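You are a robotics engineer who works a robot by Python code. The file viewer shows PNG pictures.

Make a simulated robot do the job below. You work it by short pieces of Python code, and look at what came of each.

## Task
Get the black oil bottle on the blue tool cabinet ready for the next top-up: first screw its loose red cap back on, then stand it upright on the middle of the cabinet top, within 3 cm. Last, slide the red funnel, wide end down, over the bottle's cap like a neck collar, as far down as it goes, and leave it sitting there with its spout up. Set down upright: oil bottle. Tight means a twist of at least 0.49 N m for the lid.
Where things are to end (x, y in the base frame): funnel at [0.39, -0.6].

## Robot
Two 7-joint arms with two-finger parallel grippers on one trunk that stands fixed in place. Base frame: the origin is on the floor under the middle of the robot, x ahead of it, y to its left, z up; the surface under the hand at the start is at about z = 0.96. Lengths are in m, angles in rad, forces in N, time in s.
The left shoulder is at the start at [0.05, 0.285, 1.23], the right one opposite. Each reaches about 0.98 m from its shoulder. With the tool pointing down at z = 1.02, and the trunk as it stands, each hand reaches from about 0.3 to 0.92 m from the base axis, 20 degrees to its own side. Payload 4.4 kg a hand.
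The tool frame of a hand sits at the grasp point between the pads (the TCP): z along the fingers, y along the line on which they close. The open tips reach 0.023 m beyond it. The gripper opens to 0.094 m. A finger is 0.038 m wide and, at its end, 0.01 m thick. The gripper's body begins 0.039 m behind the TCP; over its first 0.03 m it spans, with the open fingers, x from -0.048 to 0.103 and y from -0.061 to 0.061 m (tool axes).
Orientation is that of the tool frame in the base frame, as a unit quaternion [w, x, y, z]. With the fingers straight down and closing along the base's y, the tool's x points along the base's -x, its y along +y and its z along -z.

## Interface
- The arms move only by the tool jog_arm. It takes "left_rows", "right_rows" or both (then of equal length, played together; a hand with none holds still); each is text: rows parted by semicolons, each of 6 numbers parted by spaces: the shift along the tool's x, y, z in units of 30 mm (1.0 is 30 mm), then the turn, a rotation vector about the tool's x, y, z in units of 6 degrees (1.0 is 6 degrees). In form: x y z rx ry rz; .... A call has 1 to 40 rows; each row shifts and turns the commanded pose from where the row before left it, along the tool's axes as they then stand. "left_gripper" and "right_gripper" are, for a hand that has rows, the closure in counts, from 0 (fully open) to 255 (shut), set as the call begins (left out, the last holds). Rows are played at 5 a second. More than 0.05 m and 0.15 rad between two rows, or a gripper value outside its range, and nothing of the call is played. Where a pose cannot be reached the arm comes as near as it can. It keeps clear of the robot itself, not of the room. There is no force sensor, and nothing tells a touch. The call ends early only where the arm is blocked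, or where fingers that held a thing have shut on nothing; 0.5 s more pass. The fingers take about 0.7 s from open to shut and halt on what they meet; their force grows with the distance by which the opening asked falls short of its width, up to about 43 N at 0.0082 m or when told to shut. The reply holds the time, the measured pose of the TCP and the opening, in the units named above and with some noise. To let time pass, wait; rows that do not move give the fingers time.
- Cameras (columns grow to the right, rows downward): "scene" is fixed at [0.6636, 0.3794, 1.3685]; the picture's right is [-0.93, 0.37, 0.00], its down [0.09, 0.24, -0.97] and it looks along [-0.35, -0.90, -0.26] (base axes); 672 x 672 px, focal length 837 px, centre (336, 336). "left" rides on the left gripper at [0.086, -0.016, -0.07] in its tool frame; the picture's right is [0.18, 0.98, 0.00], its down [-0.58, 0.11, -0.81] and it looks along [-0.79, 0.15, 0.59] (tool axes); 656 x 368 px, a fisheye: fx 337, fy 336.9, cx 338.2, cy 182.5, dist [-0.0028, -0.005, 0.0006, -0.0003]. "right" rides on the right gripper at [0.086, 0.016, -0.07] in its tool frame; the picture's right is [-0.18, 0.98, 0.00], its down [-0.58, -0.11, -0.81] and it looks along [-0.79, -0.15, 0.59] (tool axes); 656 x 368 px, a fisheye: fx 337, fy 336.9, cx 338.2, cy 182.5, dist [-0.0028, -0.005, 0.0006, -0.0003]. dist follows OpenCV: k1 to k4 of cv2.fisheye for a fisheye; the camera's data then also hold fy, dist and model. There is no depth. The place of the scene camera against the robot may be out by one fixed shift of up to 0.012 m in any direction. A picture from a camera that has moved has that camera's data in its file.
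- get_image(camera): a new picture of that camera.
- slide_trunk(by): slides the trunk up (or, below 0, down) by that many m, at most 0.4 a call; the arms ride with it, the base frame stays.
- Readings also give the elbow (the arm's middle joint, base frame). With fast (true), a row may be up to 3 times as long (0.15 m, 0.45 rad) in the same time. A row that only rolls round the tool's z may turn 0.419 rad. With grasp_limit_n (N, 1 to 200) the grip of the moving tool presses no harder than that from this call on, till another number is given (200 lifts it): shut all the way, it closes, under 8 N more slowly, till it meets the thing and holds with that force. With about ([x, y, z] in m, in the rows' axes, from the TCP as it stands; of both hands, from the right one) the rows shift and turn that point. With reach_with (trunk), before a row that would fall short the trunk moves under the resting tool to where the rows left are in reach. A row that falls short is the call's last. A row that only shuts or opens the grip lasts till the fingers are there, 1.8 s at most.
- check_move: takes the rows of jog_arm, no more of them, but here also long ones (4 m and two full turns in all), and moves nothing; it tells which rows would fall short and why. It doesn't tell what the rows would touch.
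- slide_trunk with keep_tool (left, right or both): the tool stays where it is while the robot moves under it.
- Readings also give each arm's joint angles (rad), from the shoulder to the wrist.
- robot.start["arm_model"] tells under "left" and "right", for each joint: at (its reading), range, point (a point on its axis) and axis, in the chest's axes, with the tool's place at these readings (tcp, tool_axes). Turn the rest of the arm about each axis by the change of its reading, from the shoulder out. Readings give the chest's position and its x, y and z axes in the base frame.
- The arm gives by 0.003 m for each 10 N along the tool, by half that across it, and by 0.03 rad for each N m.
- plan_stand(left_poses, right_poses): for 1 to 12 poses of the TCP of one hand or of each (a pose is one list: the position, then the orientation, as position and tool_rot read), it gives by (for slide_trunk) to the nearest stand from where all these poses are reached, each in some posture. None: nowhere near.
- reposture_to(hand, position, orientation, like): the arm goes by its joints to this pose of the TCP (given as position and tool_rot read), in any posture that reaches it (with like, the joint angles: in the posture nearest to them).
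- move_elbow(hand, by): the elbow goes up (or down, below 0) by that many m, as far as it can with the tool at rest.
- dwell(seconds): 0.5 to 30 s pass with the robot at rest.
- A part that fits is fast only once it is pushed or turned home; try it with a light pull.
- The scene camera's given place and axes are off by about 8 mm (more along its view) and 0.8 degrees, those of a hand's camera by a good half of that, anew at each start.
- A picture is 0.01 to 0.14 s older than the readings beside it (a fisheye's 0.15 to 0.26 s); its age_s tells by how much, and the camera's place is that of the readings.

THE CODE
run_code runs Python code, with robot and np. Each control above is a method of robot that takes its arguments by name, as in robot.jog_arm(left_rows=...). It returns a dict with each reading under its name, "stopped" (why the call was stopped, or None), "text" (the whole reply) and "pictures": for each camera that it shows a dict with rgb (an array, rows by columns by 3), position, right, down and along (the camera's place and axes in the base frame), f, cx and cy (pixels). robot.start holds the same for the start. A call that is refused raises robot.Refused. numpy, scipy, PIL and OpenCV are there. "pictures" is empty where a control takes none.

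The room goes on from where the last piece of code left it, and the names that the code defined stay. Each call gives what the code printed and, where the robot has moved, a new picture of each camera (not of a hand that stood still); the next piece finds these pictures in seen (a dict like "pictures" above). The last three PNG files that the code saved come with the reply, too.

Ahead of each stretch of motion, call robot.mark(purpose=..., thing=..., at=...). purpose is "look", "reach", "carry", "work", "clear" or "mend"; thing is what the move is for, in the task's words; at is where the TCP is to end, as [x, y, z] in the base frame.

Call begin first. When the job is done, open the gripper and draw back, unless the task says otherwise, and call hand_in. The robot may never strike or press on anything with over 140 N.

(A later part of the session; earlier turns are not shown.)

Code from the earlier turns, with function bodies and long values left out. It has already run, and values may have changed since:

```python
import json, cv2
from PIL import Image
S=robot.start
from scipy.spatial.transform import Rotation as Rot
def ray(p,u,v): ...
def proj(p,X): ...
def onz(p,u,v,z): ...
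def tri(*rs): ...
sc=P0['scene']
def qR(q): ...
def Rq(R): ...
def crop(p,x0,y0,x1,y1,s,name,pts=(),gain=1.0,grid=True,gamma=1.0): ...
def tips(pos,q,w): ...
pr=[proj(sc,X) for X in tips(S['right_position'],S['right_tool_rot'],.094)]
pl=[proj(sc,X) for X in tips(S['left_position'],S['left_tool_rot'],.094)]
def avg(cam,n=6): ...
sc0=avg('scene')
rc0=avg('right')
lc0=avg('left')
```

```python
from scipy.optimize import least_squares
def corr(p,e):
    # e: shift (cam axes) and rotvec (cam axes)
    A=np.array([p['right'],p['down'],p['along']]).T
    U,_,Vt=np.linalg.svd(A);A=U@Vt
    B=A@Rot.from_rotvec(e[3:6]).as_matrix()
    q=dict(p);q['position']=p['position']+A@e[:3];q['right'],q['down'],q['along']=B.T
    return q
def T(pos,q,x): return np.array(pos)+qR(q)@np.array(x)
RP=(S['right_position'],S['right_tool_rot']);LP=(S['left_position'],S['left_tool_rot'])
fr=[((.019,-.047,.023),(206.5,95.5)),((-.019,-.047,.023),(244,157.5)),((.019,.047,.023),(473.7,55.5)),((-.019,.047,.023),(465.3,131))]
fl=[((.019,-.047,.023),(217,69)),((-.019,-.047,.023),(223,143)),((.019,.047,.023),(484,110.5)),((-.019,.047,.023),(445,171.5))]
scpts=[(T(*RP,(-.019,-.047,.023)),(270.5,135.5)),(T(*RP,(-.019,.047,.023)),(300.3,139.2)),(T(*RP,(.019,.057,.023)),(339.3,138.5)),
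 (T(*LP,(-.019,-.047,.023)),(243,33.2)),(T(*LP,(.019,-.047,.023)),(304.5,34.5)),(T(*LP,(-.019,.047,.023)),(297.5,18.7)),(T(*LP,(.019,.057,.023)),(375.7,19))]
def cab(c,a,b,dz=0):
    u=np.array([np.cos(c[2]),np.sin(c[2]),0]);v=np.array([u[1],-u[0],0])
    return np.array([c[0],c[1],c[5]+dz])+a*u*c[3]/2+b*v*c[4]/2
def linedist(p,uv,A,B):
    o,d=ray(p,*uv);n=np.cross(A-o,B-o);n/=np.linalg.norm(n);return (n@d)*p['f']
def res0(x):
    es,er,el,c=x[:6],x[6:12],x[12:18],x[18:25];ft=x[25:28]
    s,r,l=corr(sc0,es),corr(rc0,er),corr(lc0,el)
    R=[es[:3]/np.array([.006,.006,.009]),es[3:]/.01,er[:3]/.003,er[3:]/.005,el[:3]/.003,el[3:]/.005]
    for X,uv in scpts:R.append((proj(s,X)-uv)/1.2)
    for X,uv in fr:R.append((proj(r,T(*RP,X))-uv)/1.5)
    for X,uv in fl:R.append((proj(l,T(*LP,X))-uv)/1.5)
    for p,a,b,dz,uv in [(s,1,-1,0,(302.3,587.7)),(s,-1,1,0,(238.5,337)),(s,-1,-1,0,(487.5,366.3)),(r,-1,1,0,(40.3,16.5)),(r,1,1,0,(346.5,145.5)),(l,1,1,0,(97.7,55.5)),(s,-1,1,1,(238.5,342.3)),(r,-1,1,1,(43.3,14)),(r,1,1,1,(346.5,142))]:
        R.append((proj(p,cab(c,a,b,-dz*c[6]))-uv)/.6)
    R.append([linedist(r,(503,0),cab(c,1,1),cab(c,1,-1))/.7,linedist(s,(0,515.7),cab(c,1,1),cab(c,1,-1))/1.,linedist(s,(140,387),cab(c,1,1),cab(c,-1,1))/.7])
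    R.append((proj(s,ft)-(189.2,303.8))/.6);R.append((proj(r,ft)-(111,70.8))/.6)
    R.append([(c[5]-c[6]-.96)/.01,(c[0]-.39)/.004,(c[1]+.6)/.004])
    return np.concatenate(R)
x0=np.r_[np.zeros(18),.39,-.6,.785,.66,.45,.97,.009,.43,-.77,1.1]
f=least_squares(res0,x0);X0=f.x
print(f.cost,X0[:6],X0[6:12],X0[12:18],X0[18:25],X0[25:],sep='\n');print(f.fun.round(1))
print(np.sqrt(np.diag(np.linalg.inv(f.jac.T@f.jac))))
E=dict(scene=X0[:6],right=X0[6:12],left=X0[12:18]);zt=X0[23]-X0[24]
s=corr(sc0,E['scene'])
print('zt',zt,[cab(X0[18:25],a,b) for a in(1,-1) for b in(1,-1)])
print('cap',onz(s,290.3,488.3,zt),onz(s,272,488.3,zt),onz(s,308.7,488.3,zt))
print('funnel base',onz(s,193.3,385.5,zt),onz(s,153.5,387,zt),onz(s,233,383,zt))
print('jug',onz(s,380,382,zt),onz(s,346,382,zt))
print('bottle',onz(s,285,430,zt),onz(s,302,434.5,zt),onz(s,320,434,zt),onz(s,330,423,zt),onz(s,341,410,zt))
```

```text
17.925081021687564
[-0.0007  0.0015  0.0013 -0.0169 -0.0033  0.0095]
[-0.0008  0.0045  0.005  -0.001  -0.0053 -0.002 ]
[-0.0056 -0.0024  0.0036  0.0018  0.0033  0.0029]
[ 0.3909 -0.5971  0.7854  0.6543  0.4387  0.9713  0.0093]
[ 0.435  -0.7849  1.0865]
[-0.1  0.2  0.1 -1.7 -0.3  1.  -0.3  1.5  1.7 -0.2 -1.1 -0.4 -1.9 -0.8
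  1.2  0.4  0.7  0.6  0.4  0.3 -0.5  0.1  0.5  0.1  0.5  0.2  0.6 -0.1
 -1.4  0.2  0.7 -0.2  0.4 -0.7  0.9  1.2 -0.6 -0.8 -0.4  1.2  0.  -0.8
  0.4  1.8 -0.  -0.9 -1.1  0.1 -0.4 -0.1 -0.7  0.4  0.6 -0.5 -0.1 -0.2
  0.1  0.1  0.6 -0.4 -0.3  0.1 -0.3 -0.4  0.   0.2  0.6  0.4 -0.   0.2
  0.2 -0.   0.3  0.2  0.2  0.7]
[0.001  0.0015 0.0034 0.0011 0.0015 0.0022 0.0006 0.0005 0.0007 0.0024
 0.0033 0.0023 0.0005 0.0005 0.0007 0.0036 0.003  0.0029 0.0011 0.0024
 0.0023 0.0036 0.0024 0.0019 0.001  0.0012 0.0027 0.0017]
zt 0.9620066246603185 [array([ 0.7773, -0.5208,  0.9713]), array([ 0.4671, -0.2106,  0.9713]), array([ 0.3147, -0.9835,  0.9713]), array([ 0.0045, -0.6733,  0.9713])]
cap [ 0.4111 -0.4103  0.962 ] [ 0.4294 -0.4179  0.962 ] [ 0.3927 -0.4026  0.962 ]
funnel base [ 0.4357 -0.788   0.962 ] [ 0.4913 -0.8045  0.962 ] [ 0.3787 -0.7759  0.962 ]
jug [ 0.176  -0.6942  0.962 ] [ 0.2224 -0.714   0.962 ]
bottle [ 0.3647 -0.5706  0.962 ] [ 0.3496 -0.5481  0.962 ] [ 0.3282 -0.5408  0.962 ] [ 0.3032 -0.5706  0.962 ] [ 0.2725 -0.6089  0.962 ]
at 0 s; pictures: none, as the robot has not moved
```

```python
AM=S['arm_model']
def fk(h,q,chest=(0,0,1.23)):
    m=AM[h];R=np.eye(3);t=np.zeros(3);pts=[]
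    for i in range(7):
        p=np.array(m['point'][i]);a=np.array(m['axis'][i]);a=a/np.linalg.norm(a)
        pts.append(R@p+t)
        Ri=Rot.from_rotvec(a*(q[i]-m['at'][i])).as_matrix()
        t=R@(p-Ri@p)+t;R=R@Ri
    return R@np.array(m['tcp'])+t+chest,R@np.array(m['tool_axes']).T,np.array(pts)+chest
def Rdown(yaw): return Rot.from_euler('z',yaw,degrees=True).as_matrix()@np.diag([-1.,1,-1])
def ik(h,pos,R,q0,ez=None,chest=(0,0,1.23)):
    rg=np.array(AM[h]['range'])
    def r(q):
        p,Rr,pts=fk(h,q,chest)
        return np.r_[(p-pos)*100,Rot.from_matrix(Rr@R.T).as_rotvec()*30,(q-q0)*.03,[] if ez is None else [(pts[3][2]-ez)*10]]
    f=least_squares(r,np.clip(q0,rg[:,0]+1e-3,rg[:,1]-1e-3),bounds=(rg[:,0],rg[:,1]))
    return f.x,np.abs(f.fun[:6]).max()
def segd(P,A,B):
    t=np.clip((P-A)@(B-A)/((B-A)@(B-A)),0,1);return np.linalg.norm(P-A-t*(B-A))
q0=np.array(S['right_joint angles'])
o,d=ray(s,311,263.3);neck=o+d*(-.585-o[1])/d[1];print('neck',neck)
o,d=ray(s,290,470);print('cap top',o+d*(-.4103-o[1])/d[1])
for name,pos in [('pre',(.411,-.41,1.06)),('cap',(.411,-.41,.989)),('over',(.32,-.585,1.22)),('on',(.32,-.585,1.18)),('mid',(.39,-.6,1.18)),('fun',(.435,-.786,1.07)),('funover',(.39,-.6,1.31))]:
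  for ez in(None,1.35,1.42,1.48):
    q,e=ik('right',np.array(pos),Rdown(0),q0,ez);p,R,pts=fk('right',q)
    print(name,ez,q.round(2),round(e,3),pts[3].round(3),'clear',round(segd(neck,pts[3],pts[5]),3))
def rows_to(p0,R0,p1,R1,n):
    out=[];rv=Rot.from_matrix(R0.T@R1).as_rotvec()/n;R=R0.copy()
    for i in range(n):
        out.append(np.r_[R.T@(p1-p0)/n/.03,np.degrees(rv)/6]);R=R@Rot.from_rotvec(rv).as_matrix()
    return out
def txt(rows): return '; '.join(' '.join('%.5f'%v for v in r) for r in rows)
r=robot.check_move(right_rows=txt(rows_to(np.array(S['right_position']),Rdown(0),np.array([.411,-.41,.989]),Rdown(0),12)))
print(r)
print(robot.plan_stand(left_poses=[[.335,-.565,1.05]+Rq(np.array([[0,0,1],[-.97,.24,0],[-.24,-.97,0]]).T)]))
```

```text
neck [ 0.3202 -0.585   1.1713]
cap top [ 0.4109 -0.4103  0.9835]
pre None [-0.49  1.96  0.31  2.27 -1.43  1.19 -2.31] 0.0 [ 0.144 -0.671  1.368] clear 0.131
pre 1.35 [-0.53  1.92  0.37  2.27 -1.45  1.24 -2.31] 0.0 [ 0.142 -0.677  1.35 ] clear 0.124
pre 1.42 [-0.41  2.1   0.16  2.27 -1.36  1.04 -2.34] 0.0 [ 0.154 -0.645  1.42 ] clear 0.152
pre 1.48 [-0.38  2.29  0.04  2.27 -1.24  0.85 -2.41] 0.0 [ 0.171 -0.601  1.48 ] clear 0.174
cap None [-0.7   1.99  0.32  2.25 -1.58  1.05 -2.25] 0.0 [ 0.178 -0.667  1.352] clear 0.093
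cap 1.35 [-0.71  1.98  0.33  2.25 -1.58  1.05 -2.25] 0.0 [ 0.177 -0.667  1.35 ] clear 0.092
cap 1.42 [-0.61  2.19  0.13  2.25 -1.48  0.83 -2.26] 0.0 [ 0.207 -0.626  1.42 ] clear 0.125
cap 1.48 [-0.59  2.42 -0.01  2.25 -1.34  0.59 -2.32] 0.0 [ 0.242 -0.563  1.48 ] clear 0.156
over None [ 0.63  2.19 -0.58  2.13 -1.08  1.43 -2.97] 0.0 [-0.075 -0.634  1.429] clear 0.211
over 1.35 [ 0.88  2.01 -0.67  2.13 -1.2   1.63 -2.88] 0.0 [-0.07 -0.67  1.35] clear 0.21
over 1.42 [ 0.66  2.17 -0.59  2.13 -1.1   1.45 -2.96] 0.0 [-0.075 -0.639  1.42 ] clear 0.211
over 1.48 [ 0.57  2.24 -0.57  2.13 -1.05  1.37 -3.  ] 0.063 [-0.073 -0.621  1.451] clear 0.211
on None [ 0.58  2.2  -0.65  2.17 -1.12  1.31 -2.98] 0.0 [-0.066 -0.632  1.438] clear 0.171
on 1.35 [ 0.88  2.02 -0.77  2.17 -1.25  1.54 -2.88] 0.0 [-0.071 -0.669  1.35 ] clear 0.171
on 1.42 [ 0.63  2.16 -0.67  2.17 -1.15  1.35 -2.95] 0.0 [-0.069 -0.641  1.42 ] clear 0.171
on 1.48 [ 0.51  2.25 -0.64  2.17 -1.08  1.25 -3.  ] 0.046 [-0.061 -0.619  1.459] clear 0.171
mid None [-0.39  1.4   0.8   2.   -1.55  2.01 -2.8 ] 0.0 [ 0.042 -0.701  1.173] clear 0.133
mid 1.35 [ 0.54  1.91 -0.47  2.   -1.27  1.54 -2.88] 0.0 [-0.001 -0.685  1.35 ] clear 0.174
mid 1.42 [ 0.34  2.07 -0.42  2.   -1.15  1.35 -2.95] 0.0 [ 0.001 -0.657  1.42 ] clear 0.182
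mid 1.48 [ 0.26  2.18 -0.42  2.   -1.06  1.25 -3.  ] 0.042 [ 0.009 -0.635  1.46 ] clear 0.184
fun None [ 0.72  1.69 -0.81  1.62 -1.57  1.47 -3.  ] 4.869 [ 0.038 -0.704  1.265] clear 0.157
fun 1.35 [ 0.58  1.71 -0.7   1.63 -1.55  1.44 -3.  ] 4.83 [ 0.039 -0.703  1.275] clear 0.158
fun 1.42 [ 0.5   1.72 -0.64  1.63 -1.54  1.42 -3.  ] 4.801 [ 0.04  -0.702  1.283] clear 0.158
fun 1.48 [ 0.43  1.74 -0.59  1.63 -1.52  1.4  -3.  ] 4.779 [ 0.041 -0.701  1.29 ] clear 0.159
funover None [ 0.39  1.72  0.11  1.86 -1.27  2.01 -2.81] 0.0 [ 0.044 -0.7    1.298] clear 0.246
funover 1.35 [ 0.42  1.87 -0.03  1.86 -1.18  1.86 -2.86] 0.0 [ 0.019 -0.687  1.35 ] clear 0.268
funover 1.42 [ 0.37  2.06 -0.15  1.86 -1.05  1.68 -2.96] 0.0 [-0.003 -0.656  1.42 ] clear 0.291
funover 1.48 [ 0.34  2.15 -0.19  1.86 -0.99  1.6  -3.  ] 0.056 [-0.008 -0.638  1.451] clear 0.298
{'stopped': None, 'text': 'every row is in reach', 'every row is in reach': '', 'pictures': {}}
{'stopped': None, 'text': 'by: None', 'by': None, 'pictures': {}}
at 0 s; pictures: scene
```

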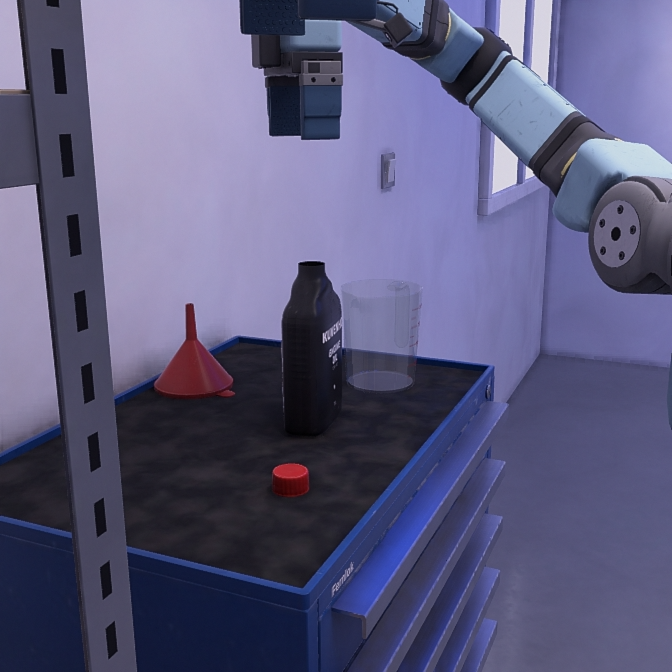

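```python
from scipy.interpolate import PchipInterpolator
CMD=dict(p=np.array(S['right_position']),yaw=0.)
LOG=[]
def yaw_of(R): 
    return np.degrees(np.arctan2(-R[1,0],-R[0,0]))
def show(r):
    global last
    last=r;R=qR(r['right_tool_rot'])
    e=Rot.from_matrix(R@Rdown(CMD['yaw']).T).as_rotvec()
    print('t',r['time_s'],'stop',r['stopped'],'pos',r['right_position'],'dpos mm',((np.array(r['right_position'])-CMD['p'])*1000).round(1),'yawcmd',round(CMD['yaw'],1),'rot err',e.round(4),'w',r['right_gripper_width'],'\n  q',r['right_joint angles'],'elbow',r['right_elbow'],'chest',r['chest position'])
    LOG.append((dict(CMD),r))
def play(ps,ys,grip=None,check=False,**kw):
    p,y=CMD['p'],CMD['yaw'];rows=[]
    for p1,y1 in zip(ps,ys):
        rows.append(np.r_[Rdown(y).T@(np.array(p1)-p)/.03,0,0,-(y1-y)/6]);p,y=np.array(p1,float),y1
    if check: return robot.check_move(right_rows=txt(rows))['text']
    if grip is not None: kw['right_gripper']=grip
    r=robot.jog_arm(right_rows=txt(rows),**kw)
    CMD['p'],CMD['yaw']=p,y
    show(r);return r
def path(wps,n,yaw=None):
    W=np.array([CMD['p']]+[np.array(w,float) for w in wps])
    d=np.r_[0,np.cumsum(np.linalg.norm(np.diff(W,axis=0),axis=1)+1e-9)];d/=d[-1]
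    t=np.arange(1,n+1)/n;u=.75*(3*t**2-2*t**3)+.25*t
    y1=CMD['yaw'] if yaw is None else yaw
    return PchipInterpolator(d,W)(u),CMD['yaw']+(y1-CMD['yaw'])*u
robot.mark(purpose='reach',thing='red cap',at=[.411,-.410,.989])
r=play(*path([(.411,-.410,1.06)],12))
sc1=avg('scene',4);rc1=avg('right',4);R1=r
c=corr(rc1,E['right'])
def circ(c,r,n=24): return [np.array(c)+r*np.array([np.cos(a),np.sin(a),0]) for a in np.linspace(0,2*np.pi,n,endpoint=False)]
crop(rc1,230,0,420,130,6,'a.png',[proj(c,X) for X in circ((.411,-.4103,.9835),.02)])
```

```text
t 2.9 stop None pos [0.4107, -0.4104, 1.0591] dpos mm [-0.3 -0.4 -0.9] yawcmd 0.0 rot err [0.    0.002 0.   ] w 0.0942 
  q [-0.471, 1.979, 0.278, 2.274, -1.426, 1.169, -2.314] elbow [0.1483, -0.6658, 1.3749] chest [0.0003, -0.0001, 1.2299]
at 3 s; pictures: scene, right, a.png
```

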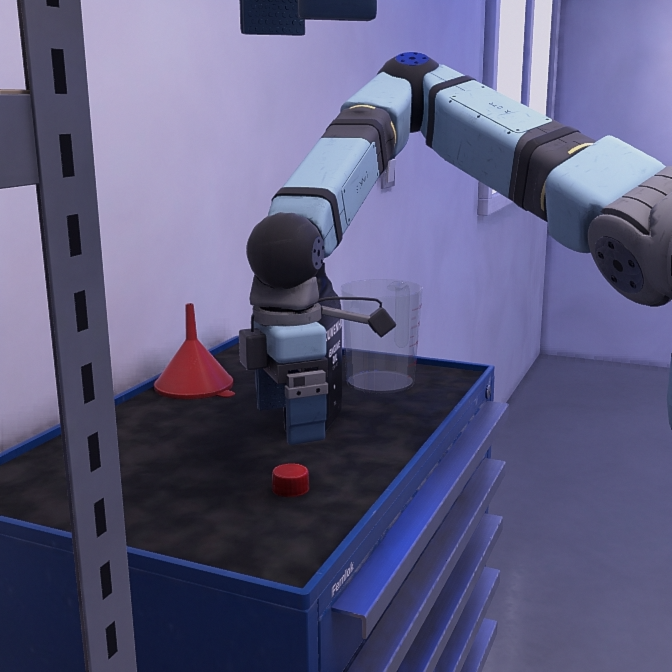

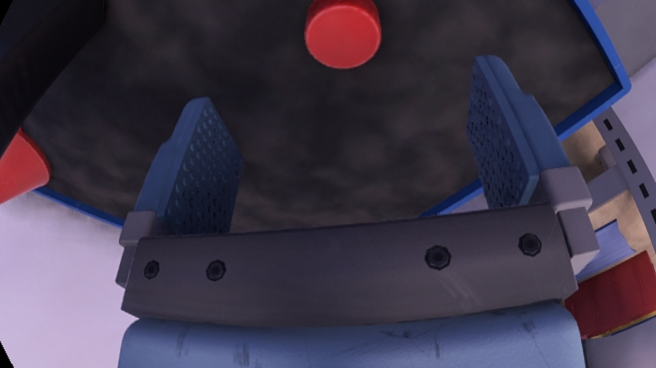

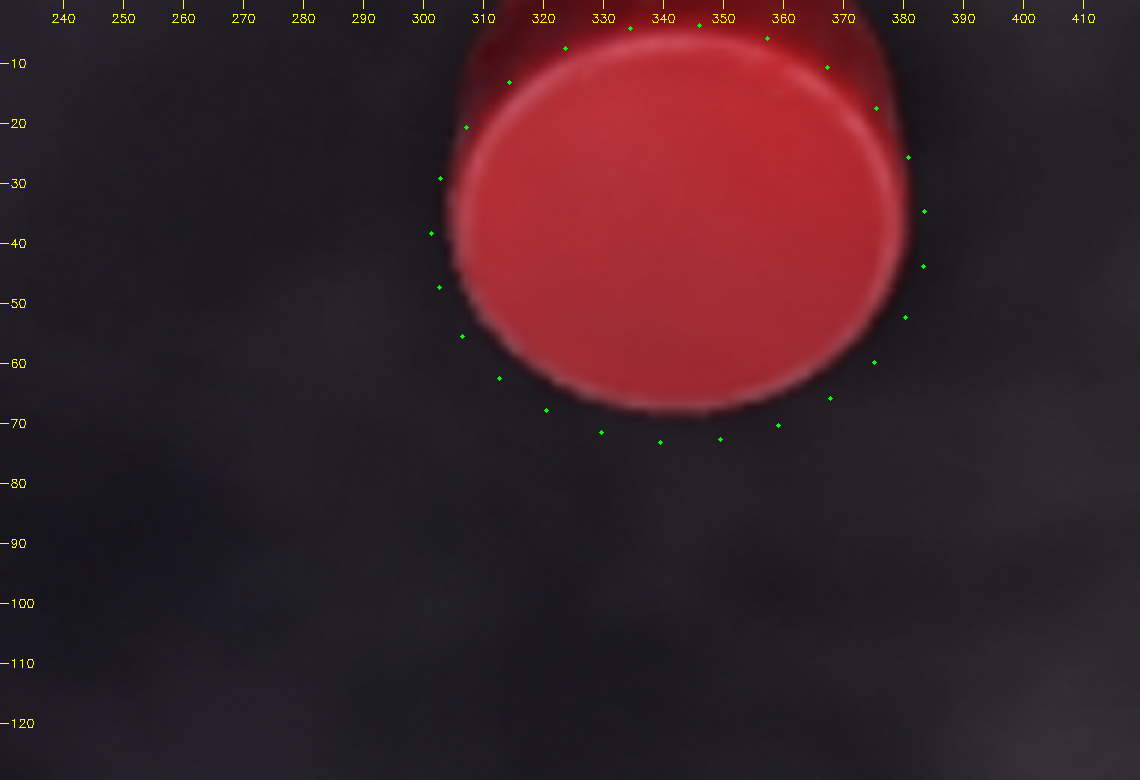

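```python
s1=corr(sc1,E['scene'])
crop(sc1,240,370,350,505,8,'a.png',[proj(s1,X) for X in tips(R1['right_position'],R1['right_tool_rot'],.094)],gamma=.6)
C=X0[18:25]
crop(rc1,550,0,656,140,8,'b.png',[proj(c,cab(C,1,-1,dz)) for dz in(0,-C[6])]+[proj(c,cab(C,a,-1,dz)) for dz in(0,-C[6]) for a in(.9,.8,.7)]+[proj(c,cab(C,1,a,dz)) for dz in(0,-C[6]) for a in(-.8,-.6)],gamma=.6)
crop(rc1,0,0,160,240,5,'c.png',[proj(c,X) for X in circ((.4355,-.787,.966),.058)],gamma=.45)
print(np.array([proj(s1,X) for X in tips(R1['right_position'],R1['right_tool_rot'],.094)]))
print(tri(ray(s1,290,470),ray(c,342.3,36)))
```

```text
[[259.0392 412.1228]
 [256.4866 409.1407]
 [285.7062 443.2765]
 [288.8625 446.9639]
 [291.7959 407.2756]
 [288.968  404.3816]
 [321.293  437.4626]
 [324.7787 441.0299]]
(array([ 0.4099, -0.4105,  0.9827]), [np.float64(0.000968794323416715), np.float64(0.0009687943234166439)])
at 3 s; pictures: a.png, b.png, c.png
```

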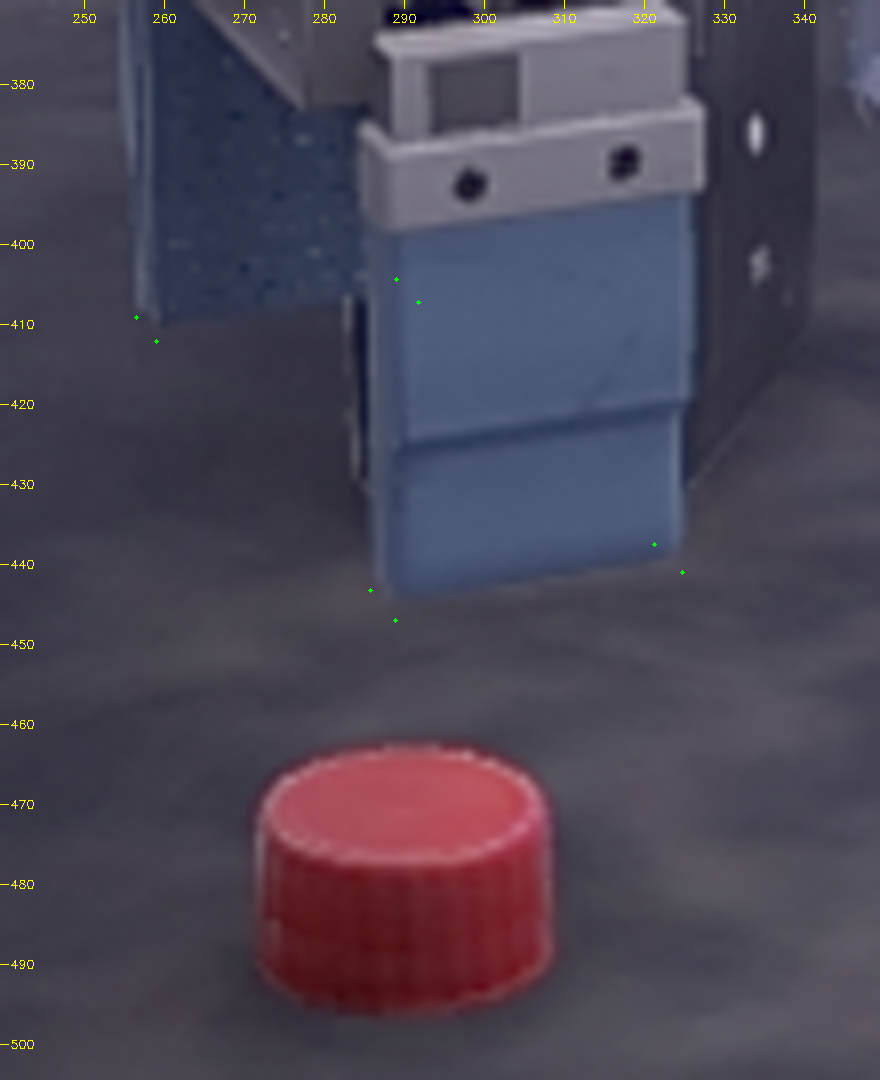

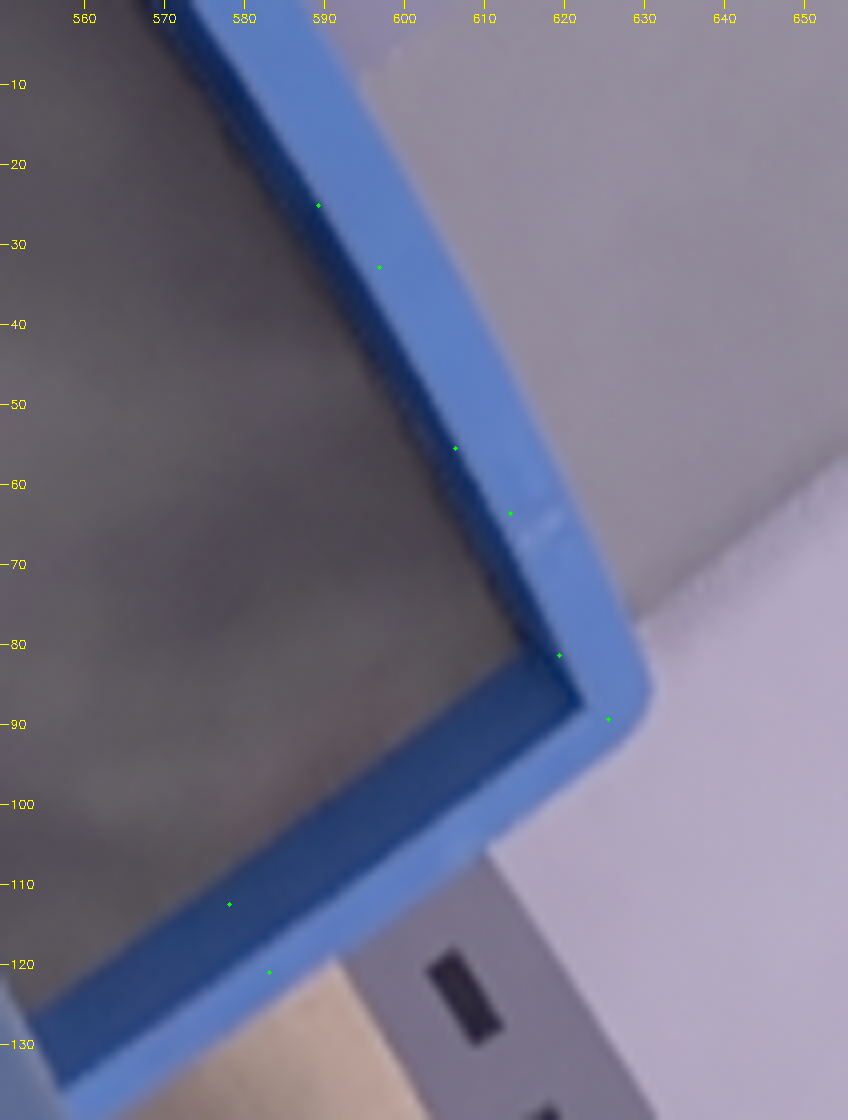

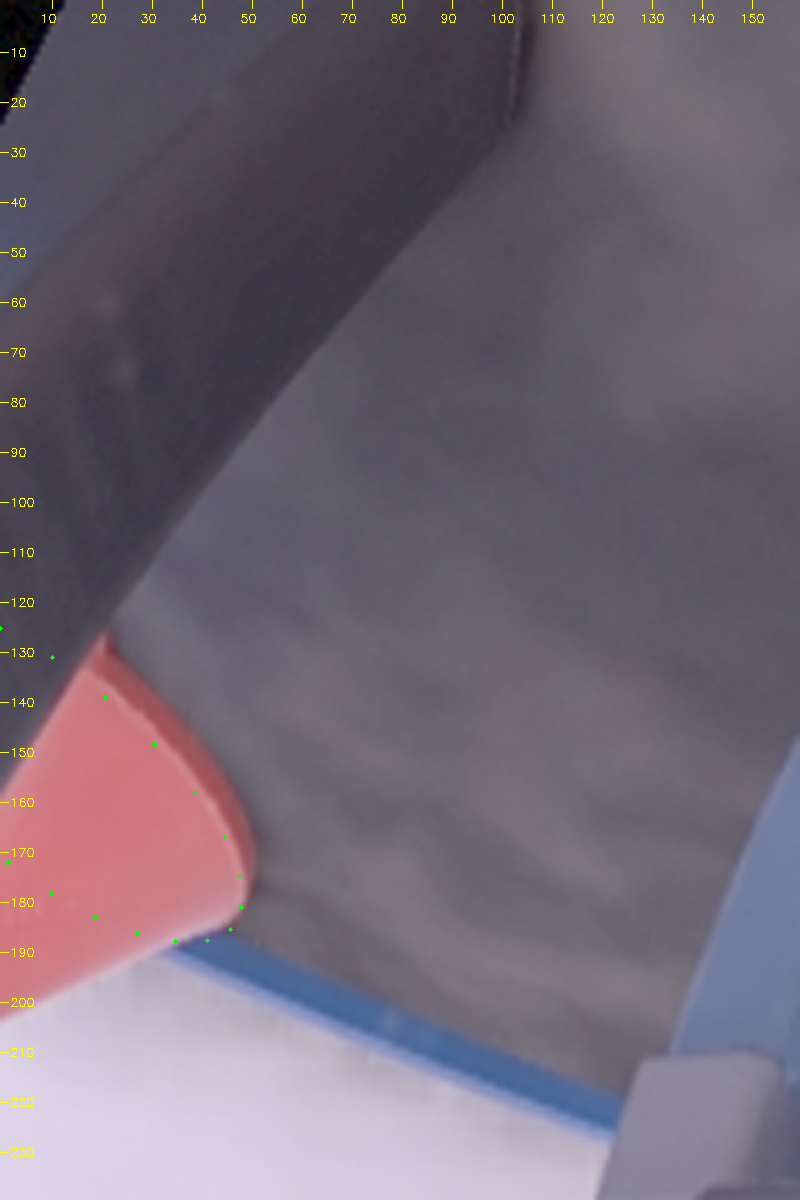

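```python
RP1=(R1['right_position'],R1['right_tool_rot'])
def res1(x):
    es,er,c=x[:6],x[6:12],x[18:25];cp=x[28:31];sx,sy,sz=x[31:34]
    s,r1=corr(sc0,es),corr(rc1,er)
    R=[res0(x[:28])]
    for X,uv in [((-.019,-.047,.023),(259,410.3)),((-.019,.047,.023),(286.3,442)),((.019,.055,.023),(324.5,438.7)),((-.019,.055,.023),(288.7,444.7))]:
        R.append((proj(s,T(*RP1,X))-uv)/1.)
    for P,sg,uv in [(RP,-1,(313,79.2)),(RP,1,(332.8,79)),(RP1,-1,(298.2,392.6)),(RP1,1,(317.5,389.6))]:
        R.append((proj(s,T(*P,(sg*sx,sy,sz)))-uv)/.4)
    R.append([(sy-.061)/.002])
    R.append((proj(r1,cab(c,1,-1))-(622.7,87.7))/.8);R.append((proj(r1,cab(c,1,-1,-c[6]))-(615.3,80.3))/.8)
    R.append([linedist(r1,(573.3,0),cab(c,1,-1),cab(c,-1,-1))/.8,linedist(r1,(557,136),cab(c,1,-1),cab(c,1,1))/.8,linedist(r1,(120,225),cab(c,-1,1),cab(c,1,1))/.8])
    R.append((proj(s,cp)-(289.8,470.2))/.5);R.append((proj(r1,cp)-(342.3,38))/1.)
    R.append((proj(s,[cp[0],cp[1],c[5]-c[6]])-(290.1,488.3))/.5)
    return np.concatenate(R)
f=least_squares(res1,np.r_[X0,.411,-.41,.983,.01,.061,-.035]);X1=f.x
print(f.cost,X1[:6],X1[6:12],X1[18:25],X1[25:],sep='\n');print(f.fun.round(1))
print(np.sqrt(np.diag(np.linalg.inv(f.jac.T@f.jac))))
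E=dict(scene=X1[:6],right=X1[6:12],left=X1[12:18]);zt=X1[23]-X1[24];print(zt)
c=corr(rc1,E['right']);s=corr(sc0,E['scene'])
crop(rc1,270,0,420,100,6,'a.png',[proj(c,X) for X in circ(X1[28:31],.0185)]+[proj(c,X1[28:31])])
crop(sc1,250,450,330,510,10,'b.png',[proj(s,X) for X in circ(X1[28:31],.0185)+circ([*X1[28:30],zt],.0195)])
```

```text
24.891814473623477
[-0.0002  0.0032 -0.0033 -0.0165 -0.0042  0.0093]
[-0.0007  0.0048  0.0042 -0.0004 -0.0059 -0.0041]
[ 0.391  -0.6002  0.7871  0.6599  0.4411  0.9682  0.0092]
[ 0.4359 -0.7886  1.0846  0.4114 -0.4109  0.9805  0.01    0.0619 -0.0325]
[-0.   0.5 -0.4 -1.6 -0.4  0.9 -0.2  1.6  1.4 -0.1 -1.2 -0.8 -1.9 -0.8
  1.2  0.2  1.   0.6  1.   0.  -0.1 -0.3  0.7 -0.3  1.3  0.2  0.9 -0.
 -1.1  0.3  0.2 -0.1  1.2 -1.   1.3  0.8 -1.1 -0.5 -0.8  1.1  0.  -0.8
  0.3  1.8  0.  -0.9 -1.1  0.1 -1.  -0.2 -0.5  0.5 -0.1 -0.6  0.1 -0.5
 -0.2  0.   0.7 -0.3 -0.1  0.1 -0.2 -0.5 -0.3  0.3  1.   0.2 -0.3  0.2
  0.1 -0.   0.2 -0.1  0.3 -0.1  0.7  0.1 -0.1 -0.8 -0.1 -0.4  0.  -0.6
 -0.2 -0.4 -0.2 -0.1 -0.2 -0.  -0.1  0.6  0.5 -0.2  0.1  1.6 -0.4 -0.
 -0.1 -0.9  0.2  0.4 -0.4  0.7  0.6  0.5]
[0.0008 0.0008 0.0009 0.001  0.0011 0.001  0.0005 0.0004 0.0006 0.0018
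 0.0025 0.0017 0.0005 0.0005 0.0007 0.0034 0.0026 0.0028 0.0006 0.0014
 0.0018 0.0019 0.0013 0.0006 0.0005 0.0009 0.002  0.0012 0.0004 0.0006
 0.0007 0.0002 0.0009 0.0004]
0.9590097242760811
at 3 s; pictures: a.png, b.png
```

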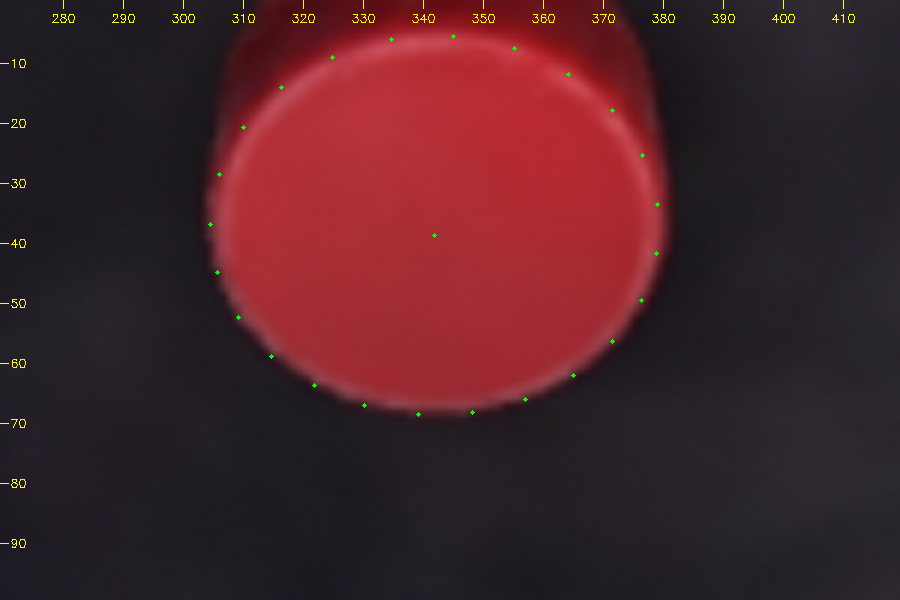

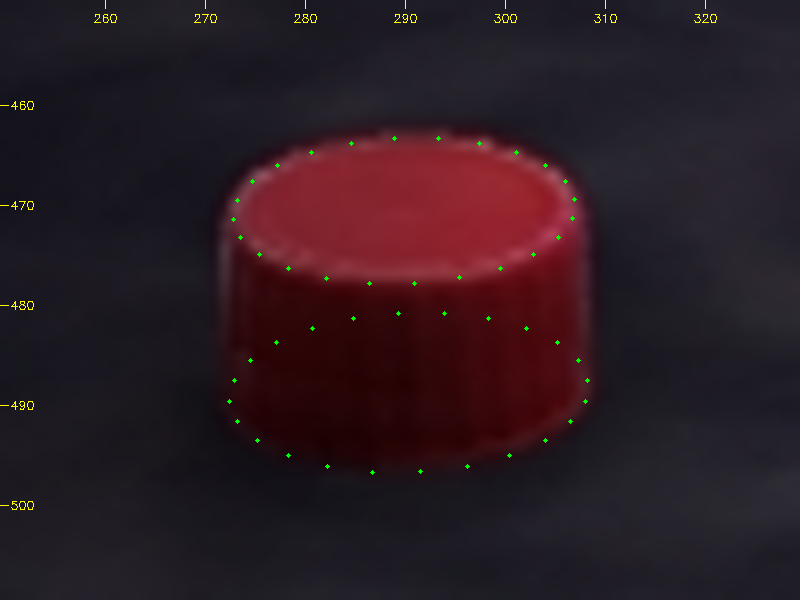

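```python
robot.mark(purpose='reach',thing='red cap',at=[.4114,-.4105,.986])
r=play(*path([(.4115,-.4105,.986)],6),grip=80)
r=play([CMD['p']],[CMD['yaw']],grip=255)
sc2=avg('scene',4);rc2=avg('right',4);R2=r
c=corr(rc2,E['right'])
crop(rc2,230,40,470,240,5,'a.png',[proj(c,X) for X in circ(X1[28:31],.0185)+circ([*X1[28:30],zt],.0195)],gamma=.7)
crop(sc2,240,420,340,510,10,'b.png',gamma=.6)
```

```text
t 4.5 stop None pos [0.4097, -0.4094, 0.9847] dpos mm [-1.8  1.1 -1.3] yawcmd 0.0 rot err [0.    0.002 0.   ] w 0.064 
  q [-0.688, 2.026, 0.274, 2.248, -1.573, 0.997, -2.244] elbow [0.1836, -0.6598, 1.364] chest [0.0004, -0.0, 1.2299]
t 5.3 stop None pos [0.4097, -0.4095, 0.9848] dpos mm [-1.8  1.  -1.2] yawcmd 0.0 rot err [0.    0.002 0.   ] w 0.0384 
  q [-0.688, 2.026, 0.274, 2.248, -1.573, 0.997, -2.244] elbow [0.1836, -0.6598, 1.364] chest [0.0004, -0.0, 1.2299]
at 5 s; pictures: scene, right, a.png, b.png
```

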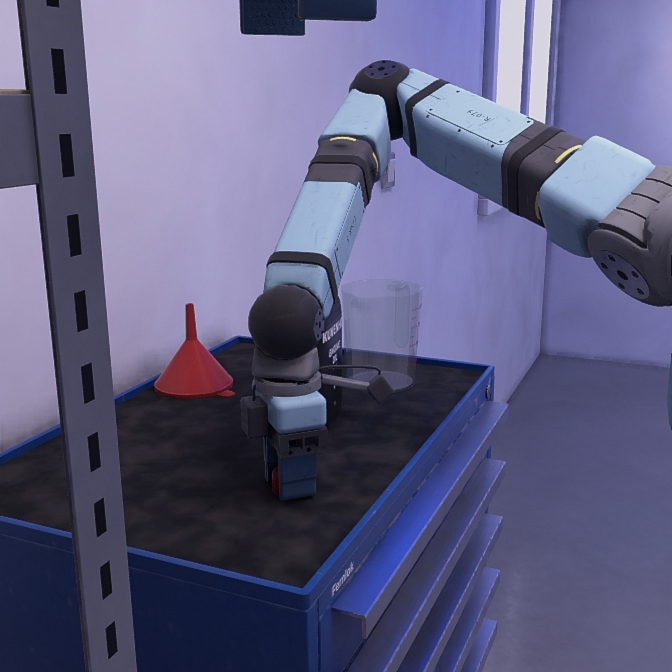

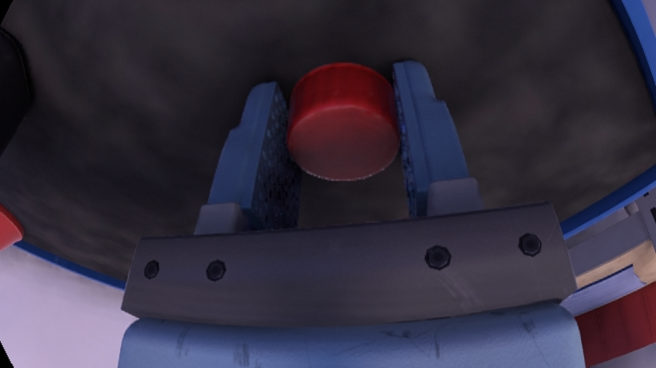

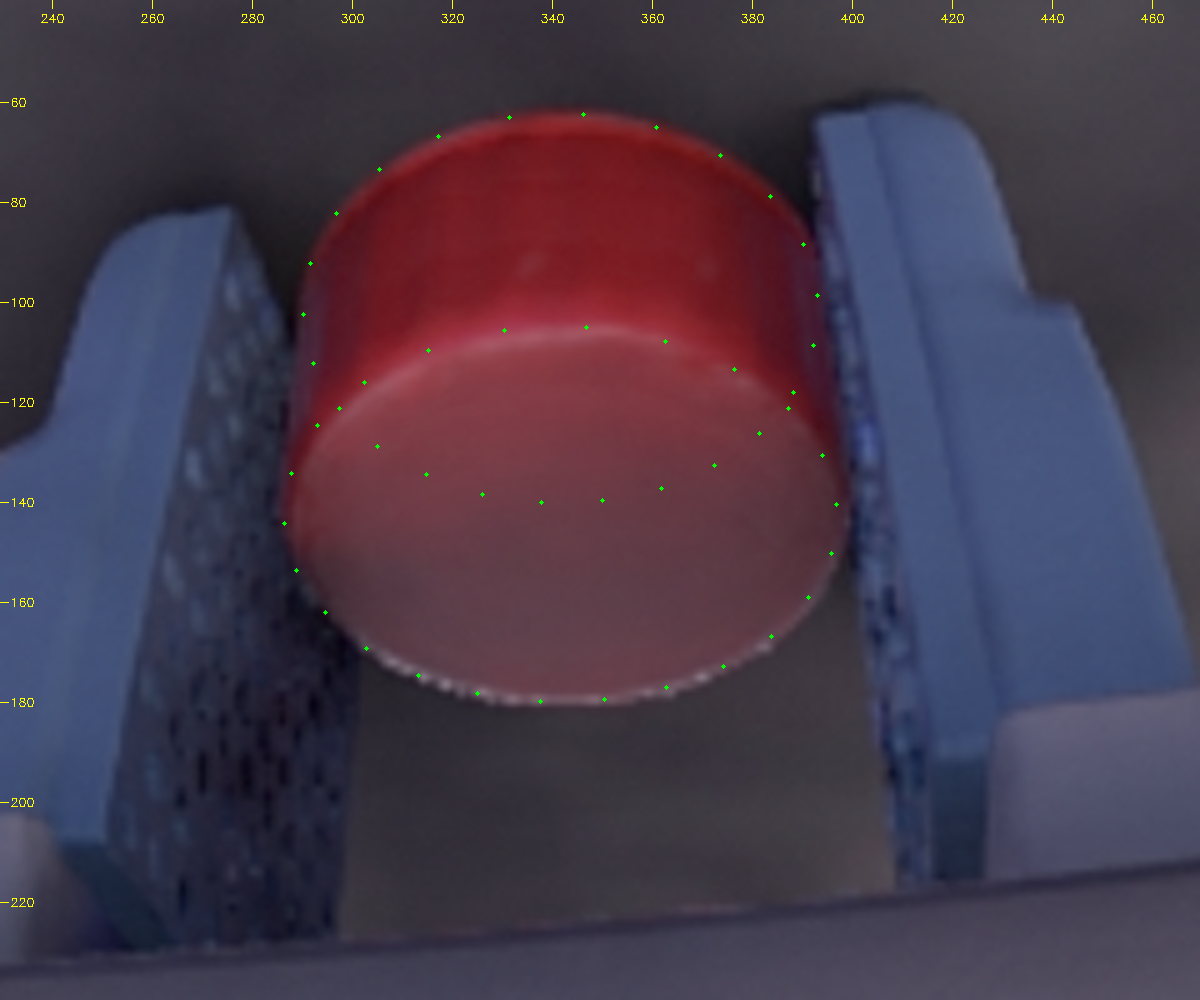

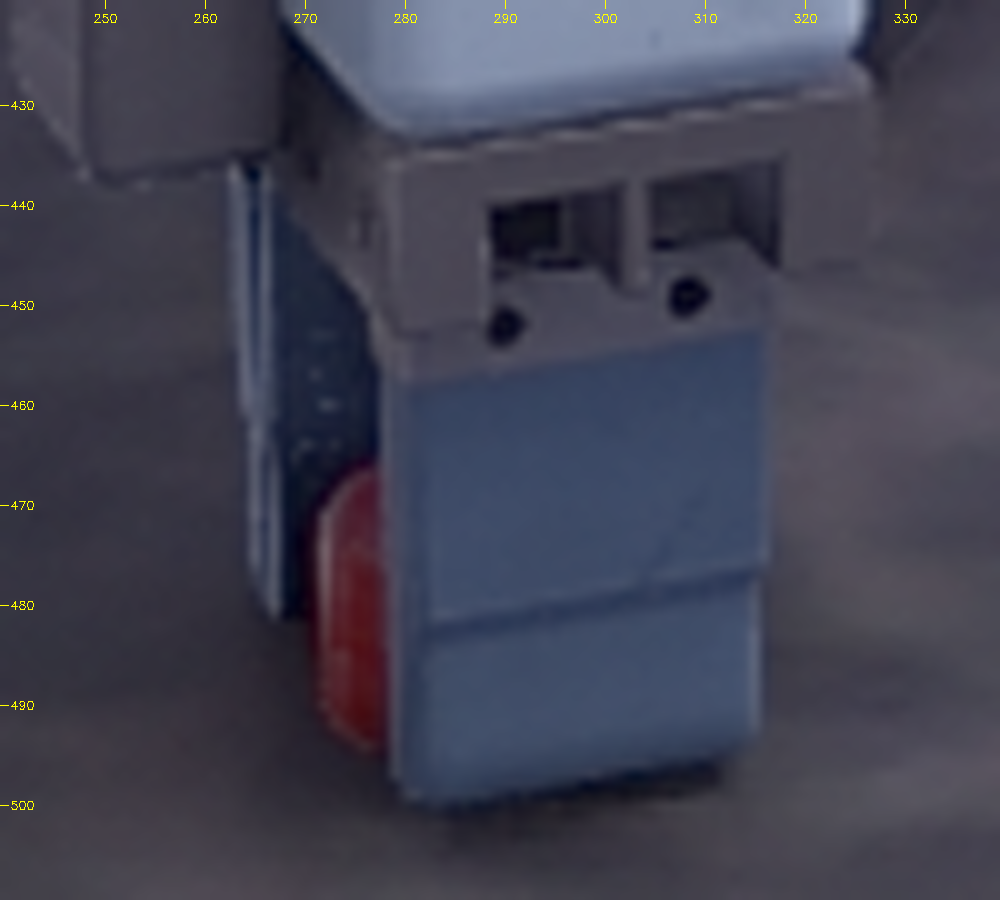

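```python
robot.mark(purpose='carry',thing='red cap',at=[.319,-.588,1.185])
P=path([(.411,-.411,1.10),(.39,-.45,1.225),(.35,-.53,1.255),(.319,-.588,1.25)],16,yaw=-5)
print(P[0],play(*P,check=True))
r=play(*P)
sc3=avg('scene',4);rc3=avg('right',4);R3=r
c=corr(rc3,E['right'])
o,d=ray(s,311,263.3);neck=o+d*(-.588-o[1])/d[1];print('neck',neck)
crop(rc3,230,0,470,200,5,'a.png',[proj(c,X) for X in circ(neck,.0165)],gamma=.5)
crop(sc3,260,160,360,300,8,'b.png',gamma=.6)
```

```text
[[ 0.4115 -0.4105  0.996 ]
 [ 0.4115 -0.4105  1.0124]
 [ 0.4114 -0.4106  1.034 ]
 [ 0.4113 -0.4107  1.0599]
 [ 0.4111 -0.4109  1.0889]
 [ 0.4101 -0.4125  1.1212]
 [ 0.4062 -0.4196  1.1584]
 [ 0.3998 -0.4316  1.194 ]
 [ 0.392  -0.4463  1.2207]
 [ 0.3818 -0.4662  1.2367]
 [ 0.3675 -0.4953  1.249 ]
 [ 0.3533 -0.5236  1.2547]
 [ 0.3415 -0.5463  1.2549]
 [ 0.3315 -0.5651  1.2539]
 [ 0.3238 -0.5793  1.2519]
 [ 0.319  -0.588   1.25  ]] every row is in reach
t 9.2 stop None pos [0.3191, -0.5866, 1.2498] dpos mm [ 0.1  1.4 -0.2] yawcmd -5.0 rot err [ 0.0038 -0.0042 -0.0008] w 0.0384 
  q [0.82, 2.049, -0.574, 2.098, -1.14, 1.656, -2.819] elbow [-0.0731, -0.6641, 1.3685] chest [0.0005, -0.0, 1.23]
neck [ 0.3198 -0.588   1.1697]
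at 9 s; pictures: scene, right, a.png, b.png
```

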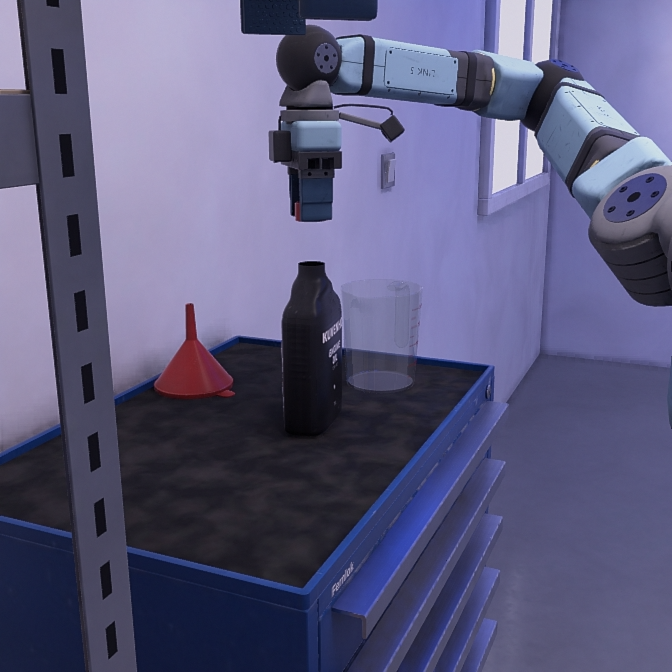

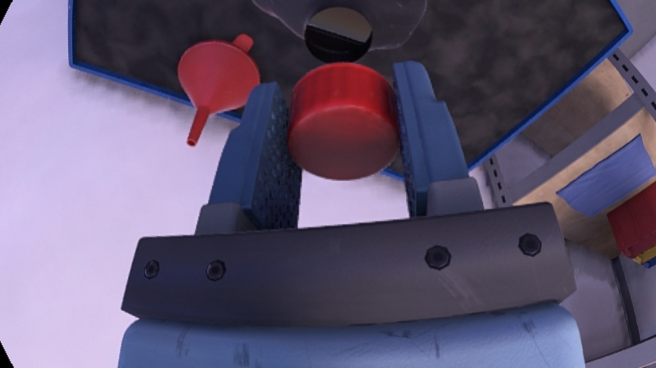

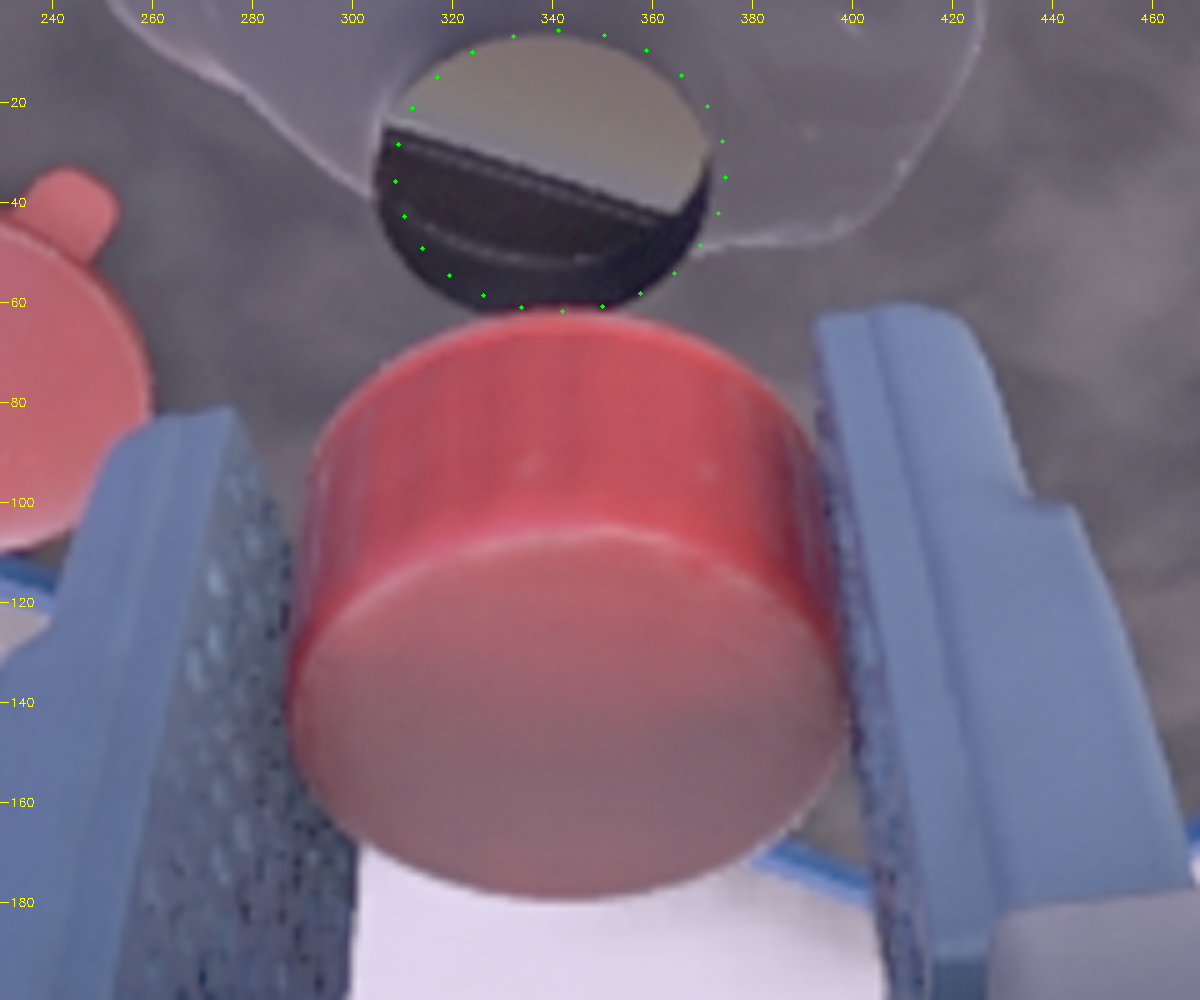

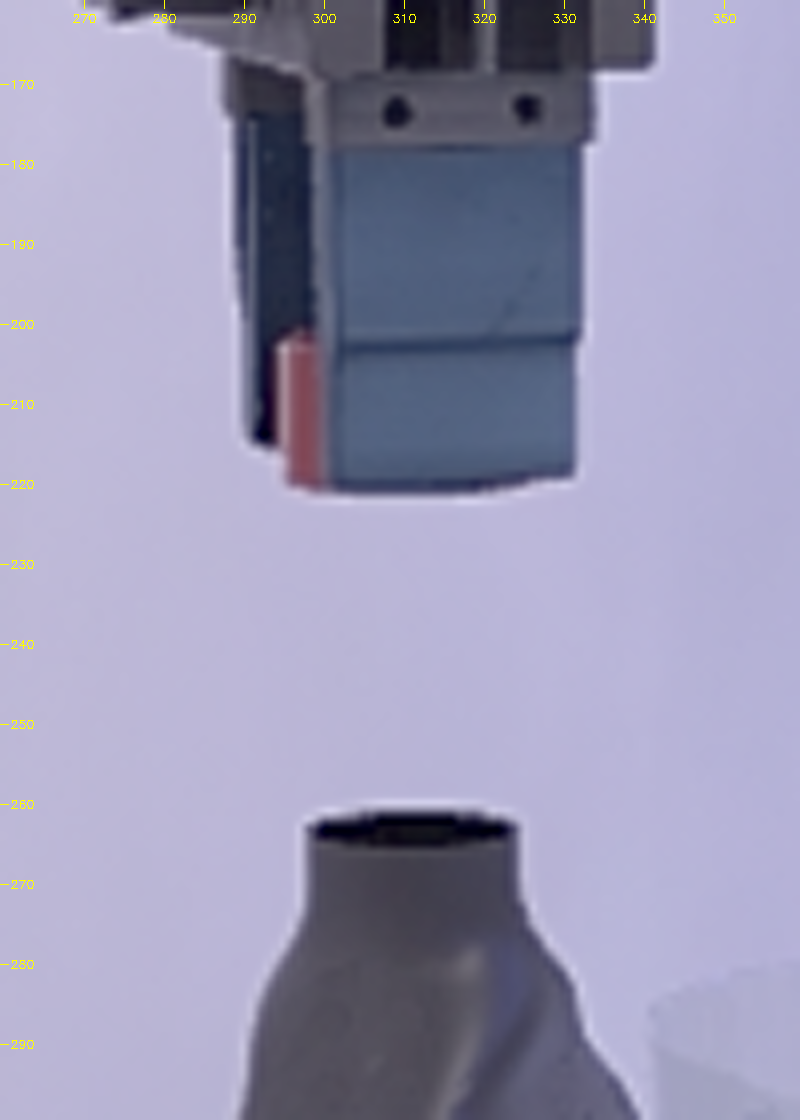

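```python
from scipy.ndimage import map_coordinates, gaussian_filter
def edgepts(p,uvs,cen,chan,rng=4,sign=0):
    out=[]
    for uv in uvs:
        d=(uv-cen)/np.linalg.norm(uv-cen);t=np.arange(-rng,rng,.1)
        v=map_coordinates(chan,[uv[1]+t*d[1],uv[0]+t*d[0]],order=3,mode='nearest');g=np.gradient(v)
        g=np.abs(g) if sign==0 else g*sign
        out.append(uv+t[np.argmax(g)]*d)
    return np.array(out)
n0=neck+[0.0002,-.0017,0]
ne=edgepts(rc3,[proj(c,X) for X in circ(n0,.0167,36)],proj(c,n0),gaussian_filter(np.sqrt(rc3['rgb'][...,0]),.5),3)
ne=ne[ne[:,1]<60]
RP2=(R2['right_position'],R2['right_tool_rot']);RP3=(R3['right_position'],R3['right_tool_rot'])
red=gaussian_filter(rc3['rgb'][...,0],.5);grn=gaussian_filter(rc3['rgb'][...,1],.5)
def tcirc(P,x,y,z,r,a0,a1,n=9): return [T(*P,(x+r*np.cos(a),y+r*np.sin(a),z)) for a in np.radians(np.linspace(a0,a1,n))]
cb=edgepts(rc3,[proj(c,X) for X in tcirc(RP3,-.0017,-.001,.0258,.0197,-70,70)],np.array([342,110]),red,3,-1)
ct=edgepts(rc3,[proj(c,X) for X in tcirc(RP3,-.0017,-.001,.0043,.0187,135,225)],np.array([342,130]),grn,3,1)
crop(rc3,230,0,470,200,5,'a.png',list(ne)+list(cb)+list(ct),gamma=.5)
crop(rc3,50,20,270,160,6,'b.png',[proj(c,X1[25:28]),proj(c,cab(X1[18:25],-1,1))],gamma=.6)
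crop(rc3,560,0,656,80,10,'c.png',[proj(c,cab(X1[18:25],1,-1))],gamma=.6)
```

```text
at 9 s; pictures: a.png, b.png, c.png
```

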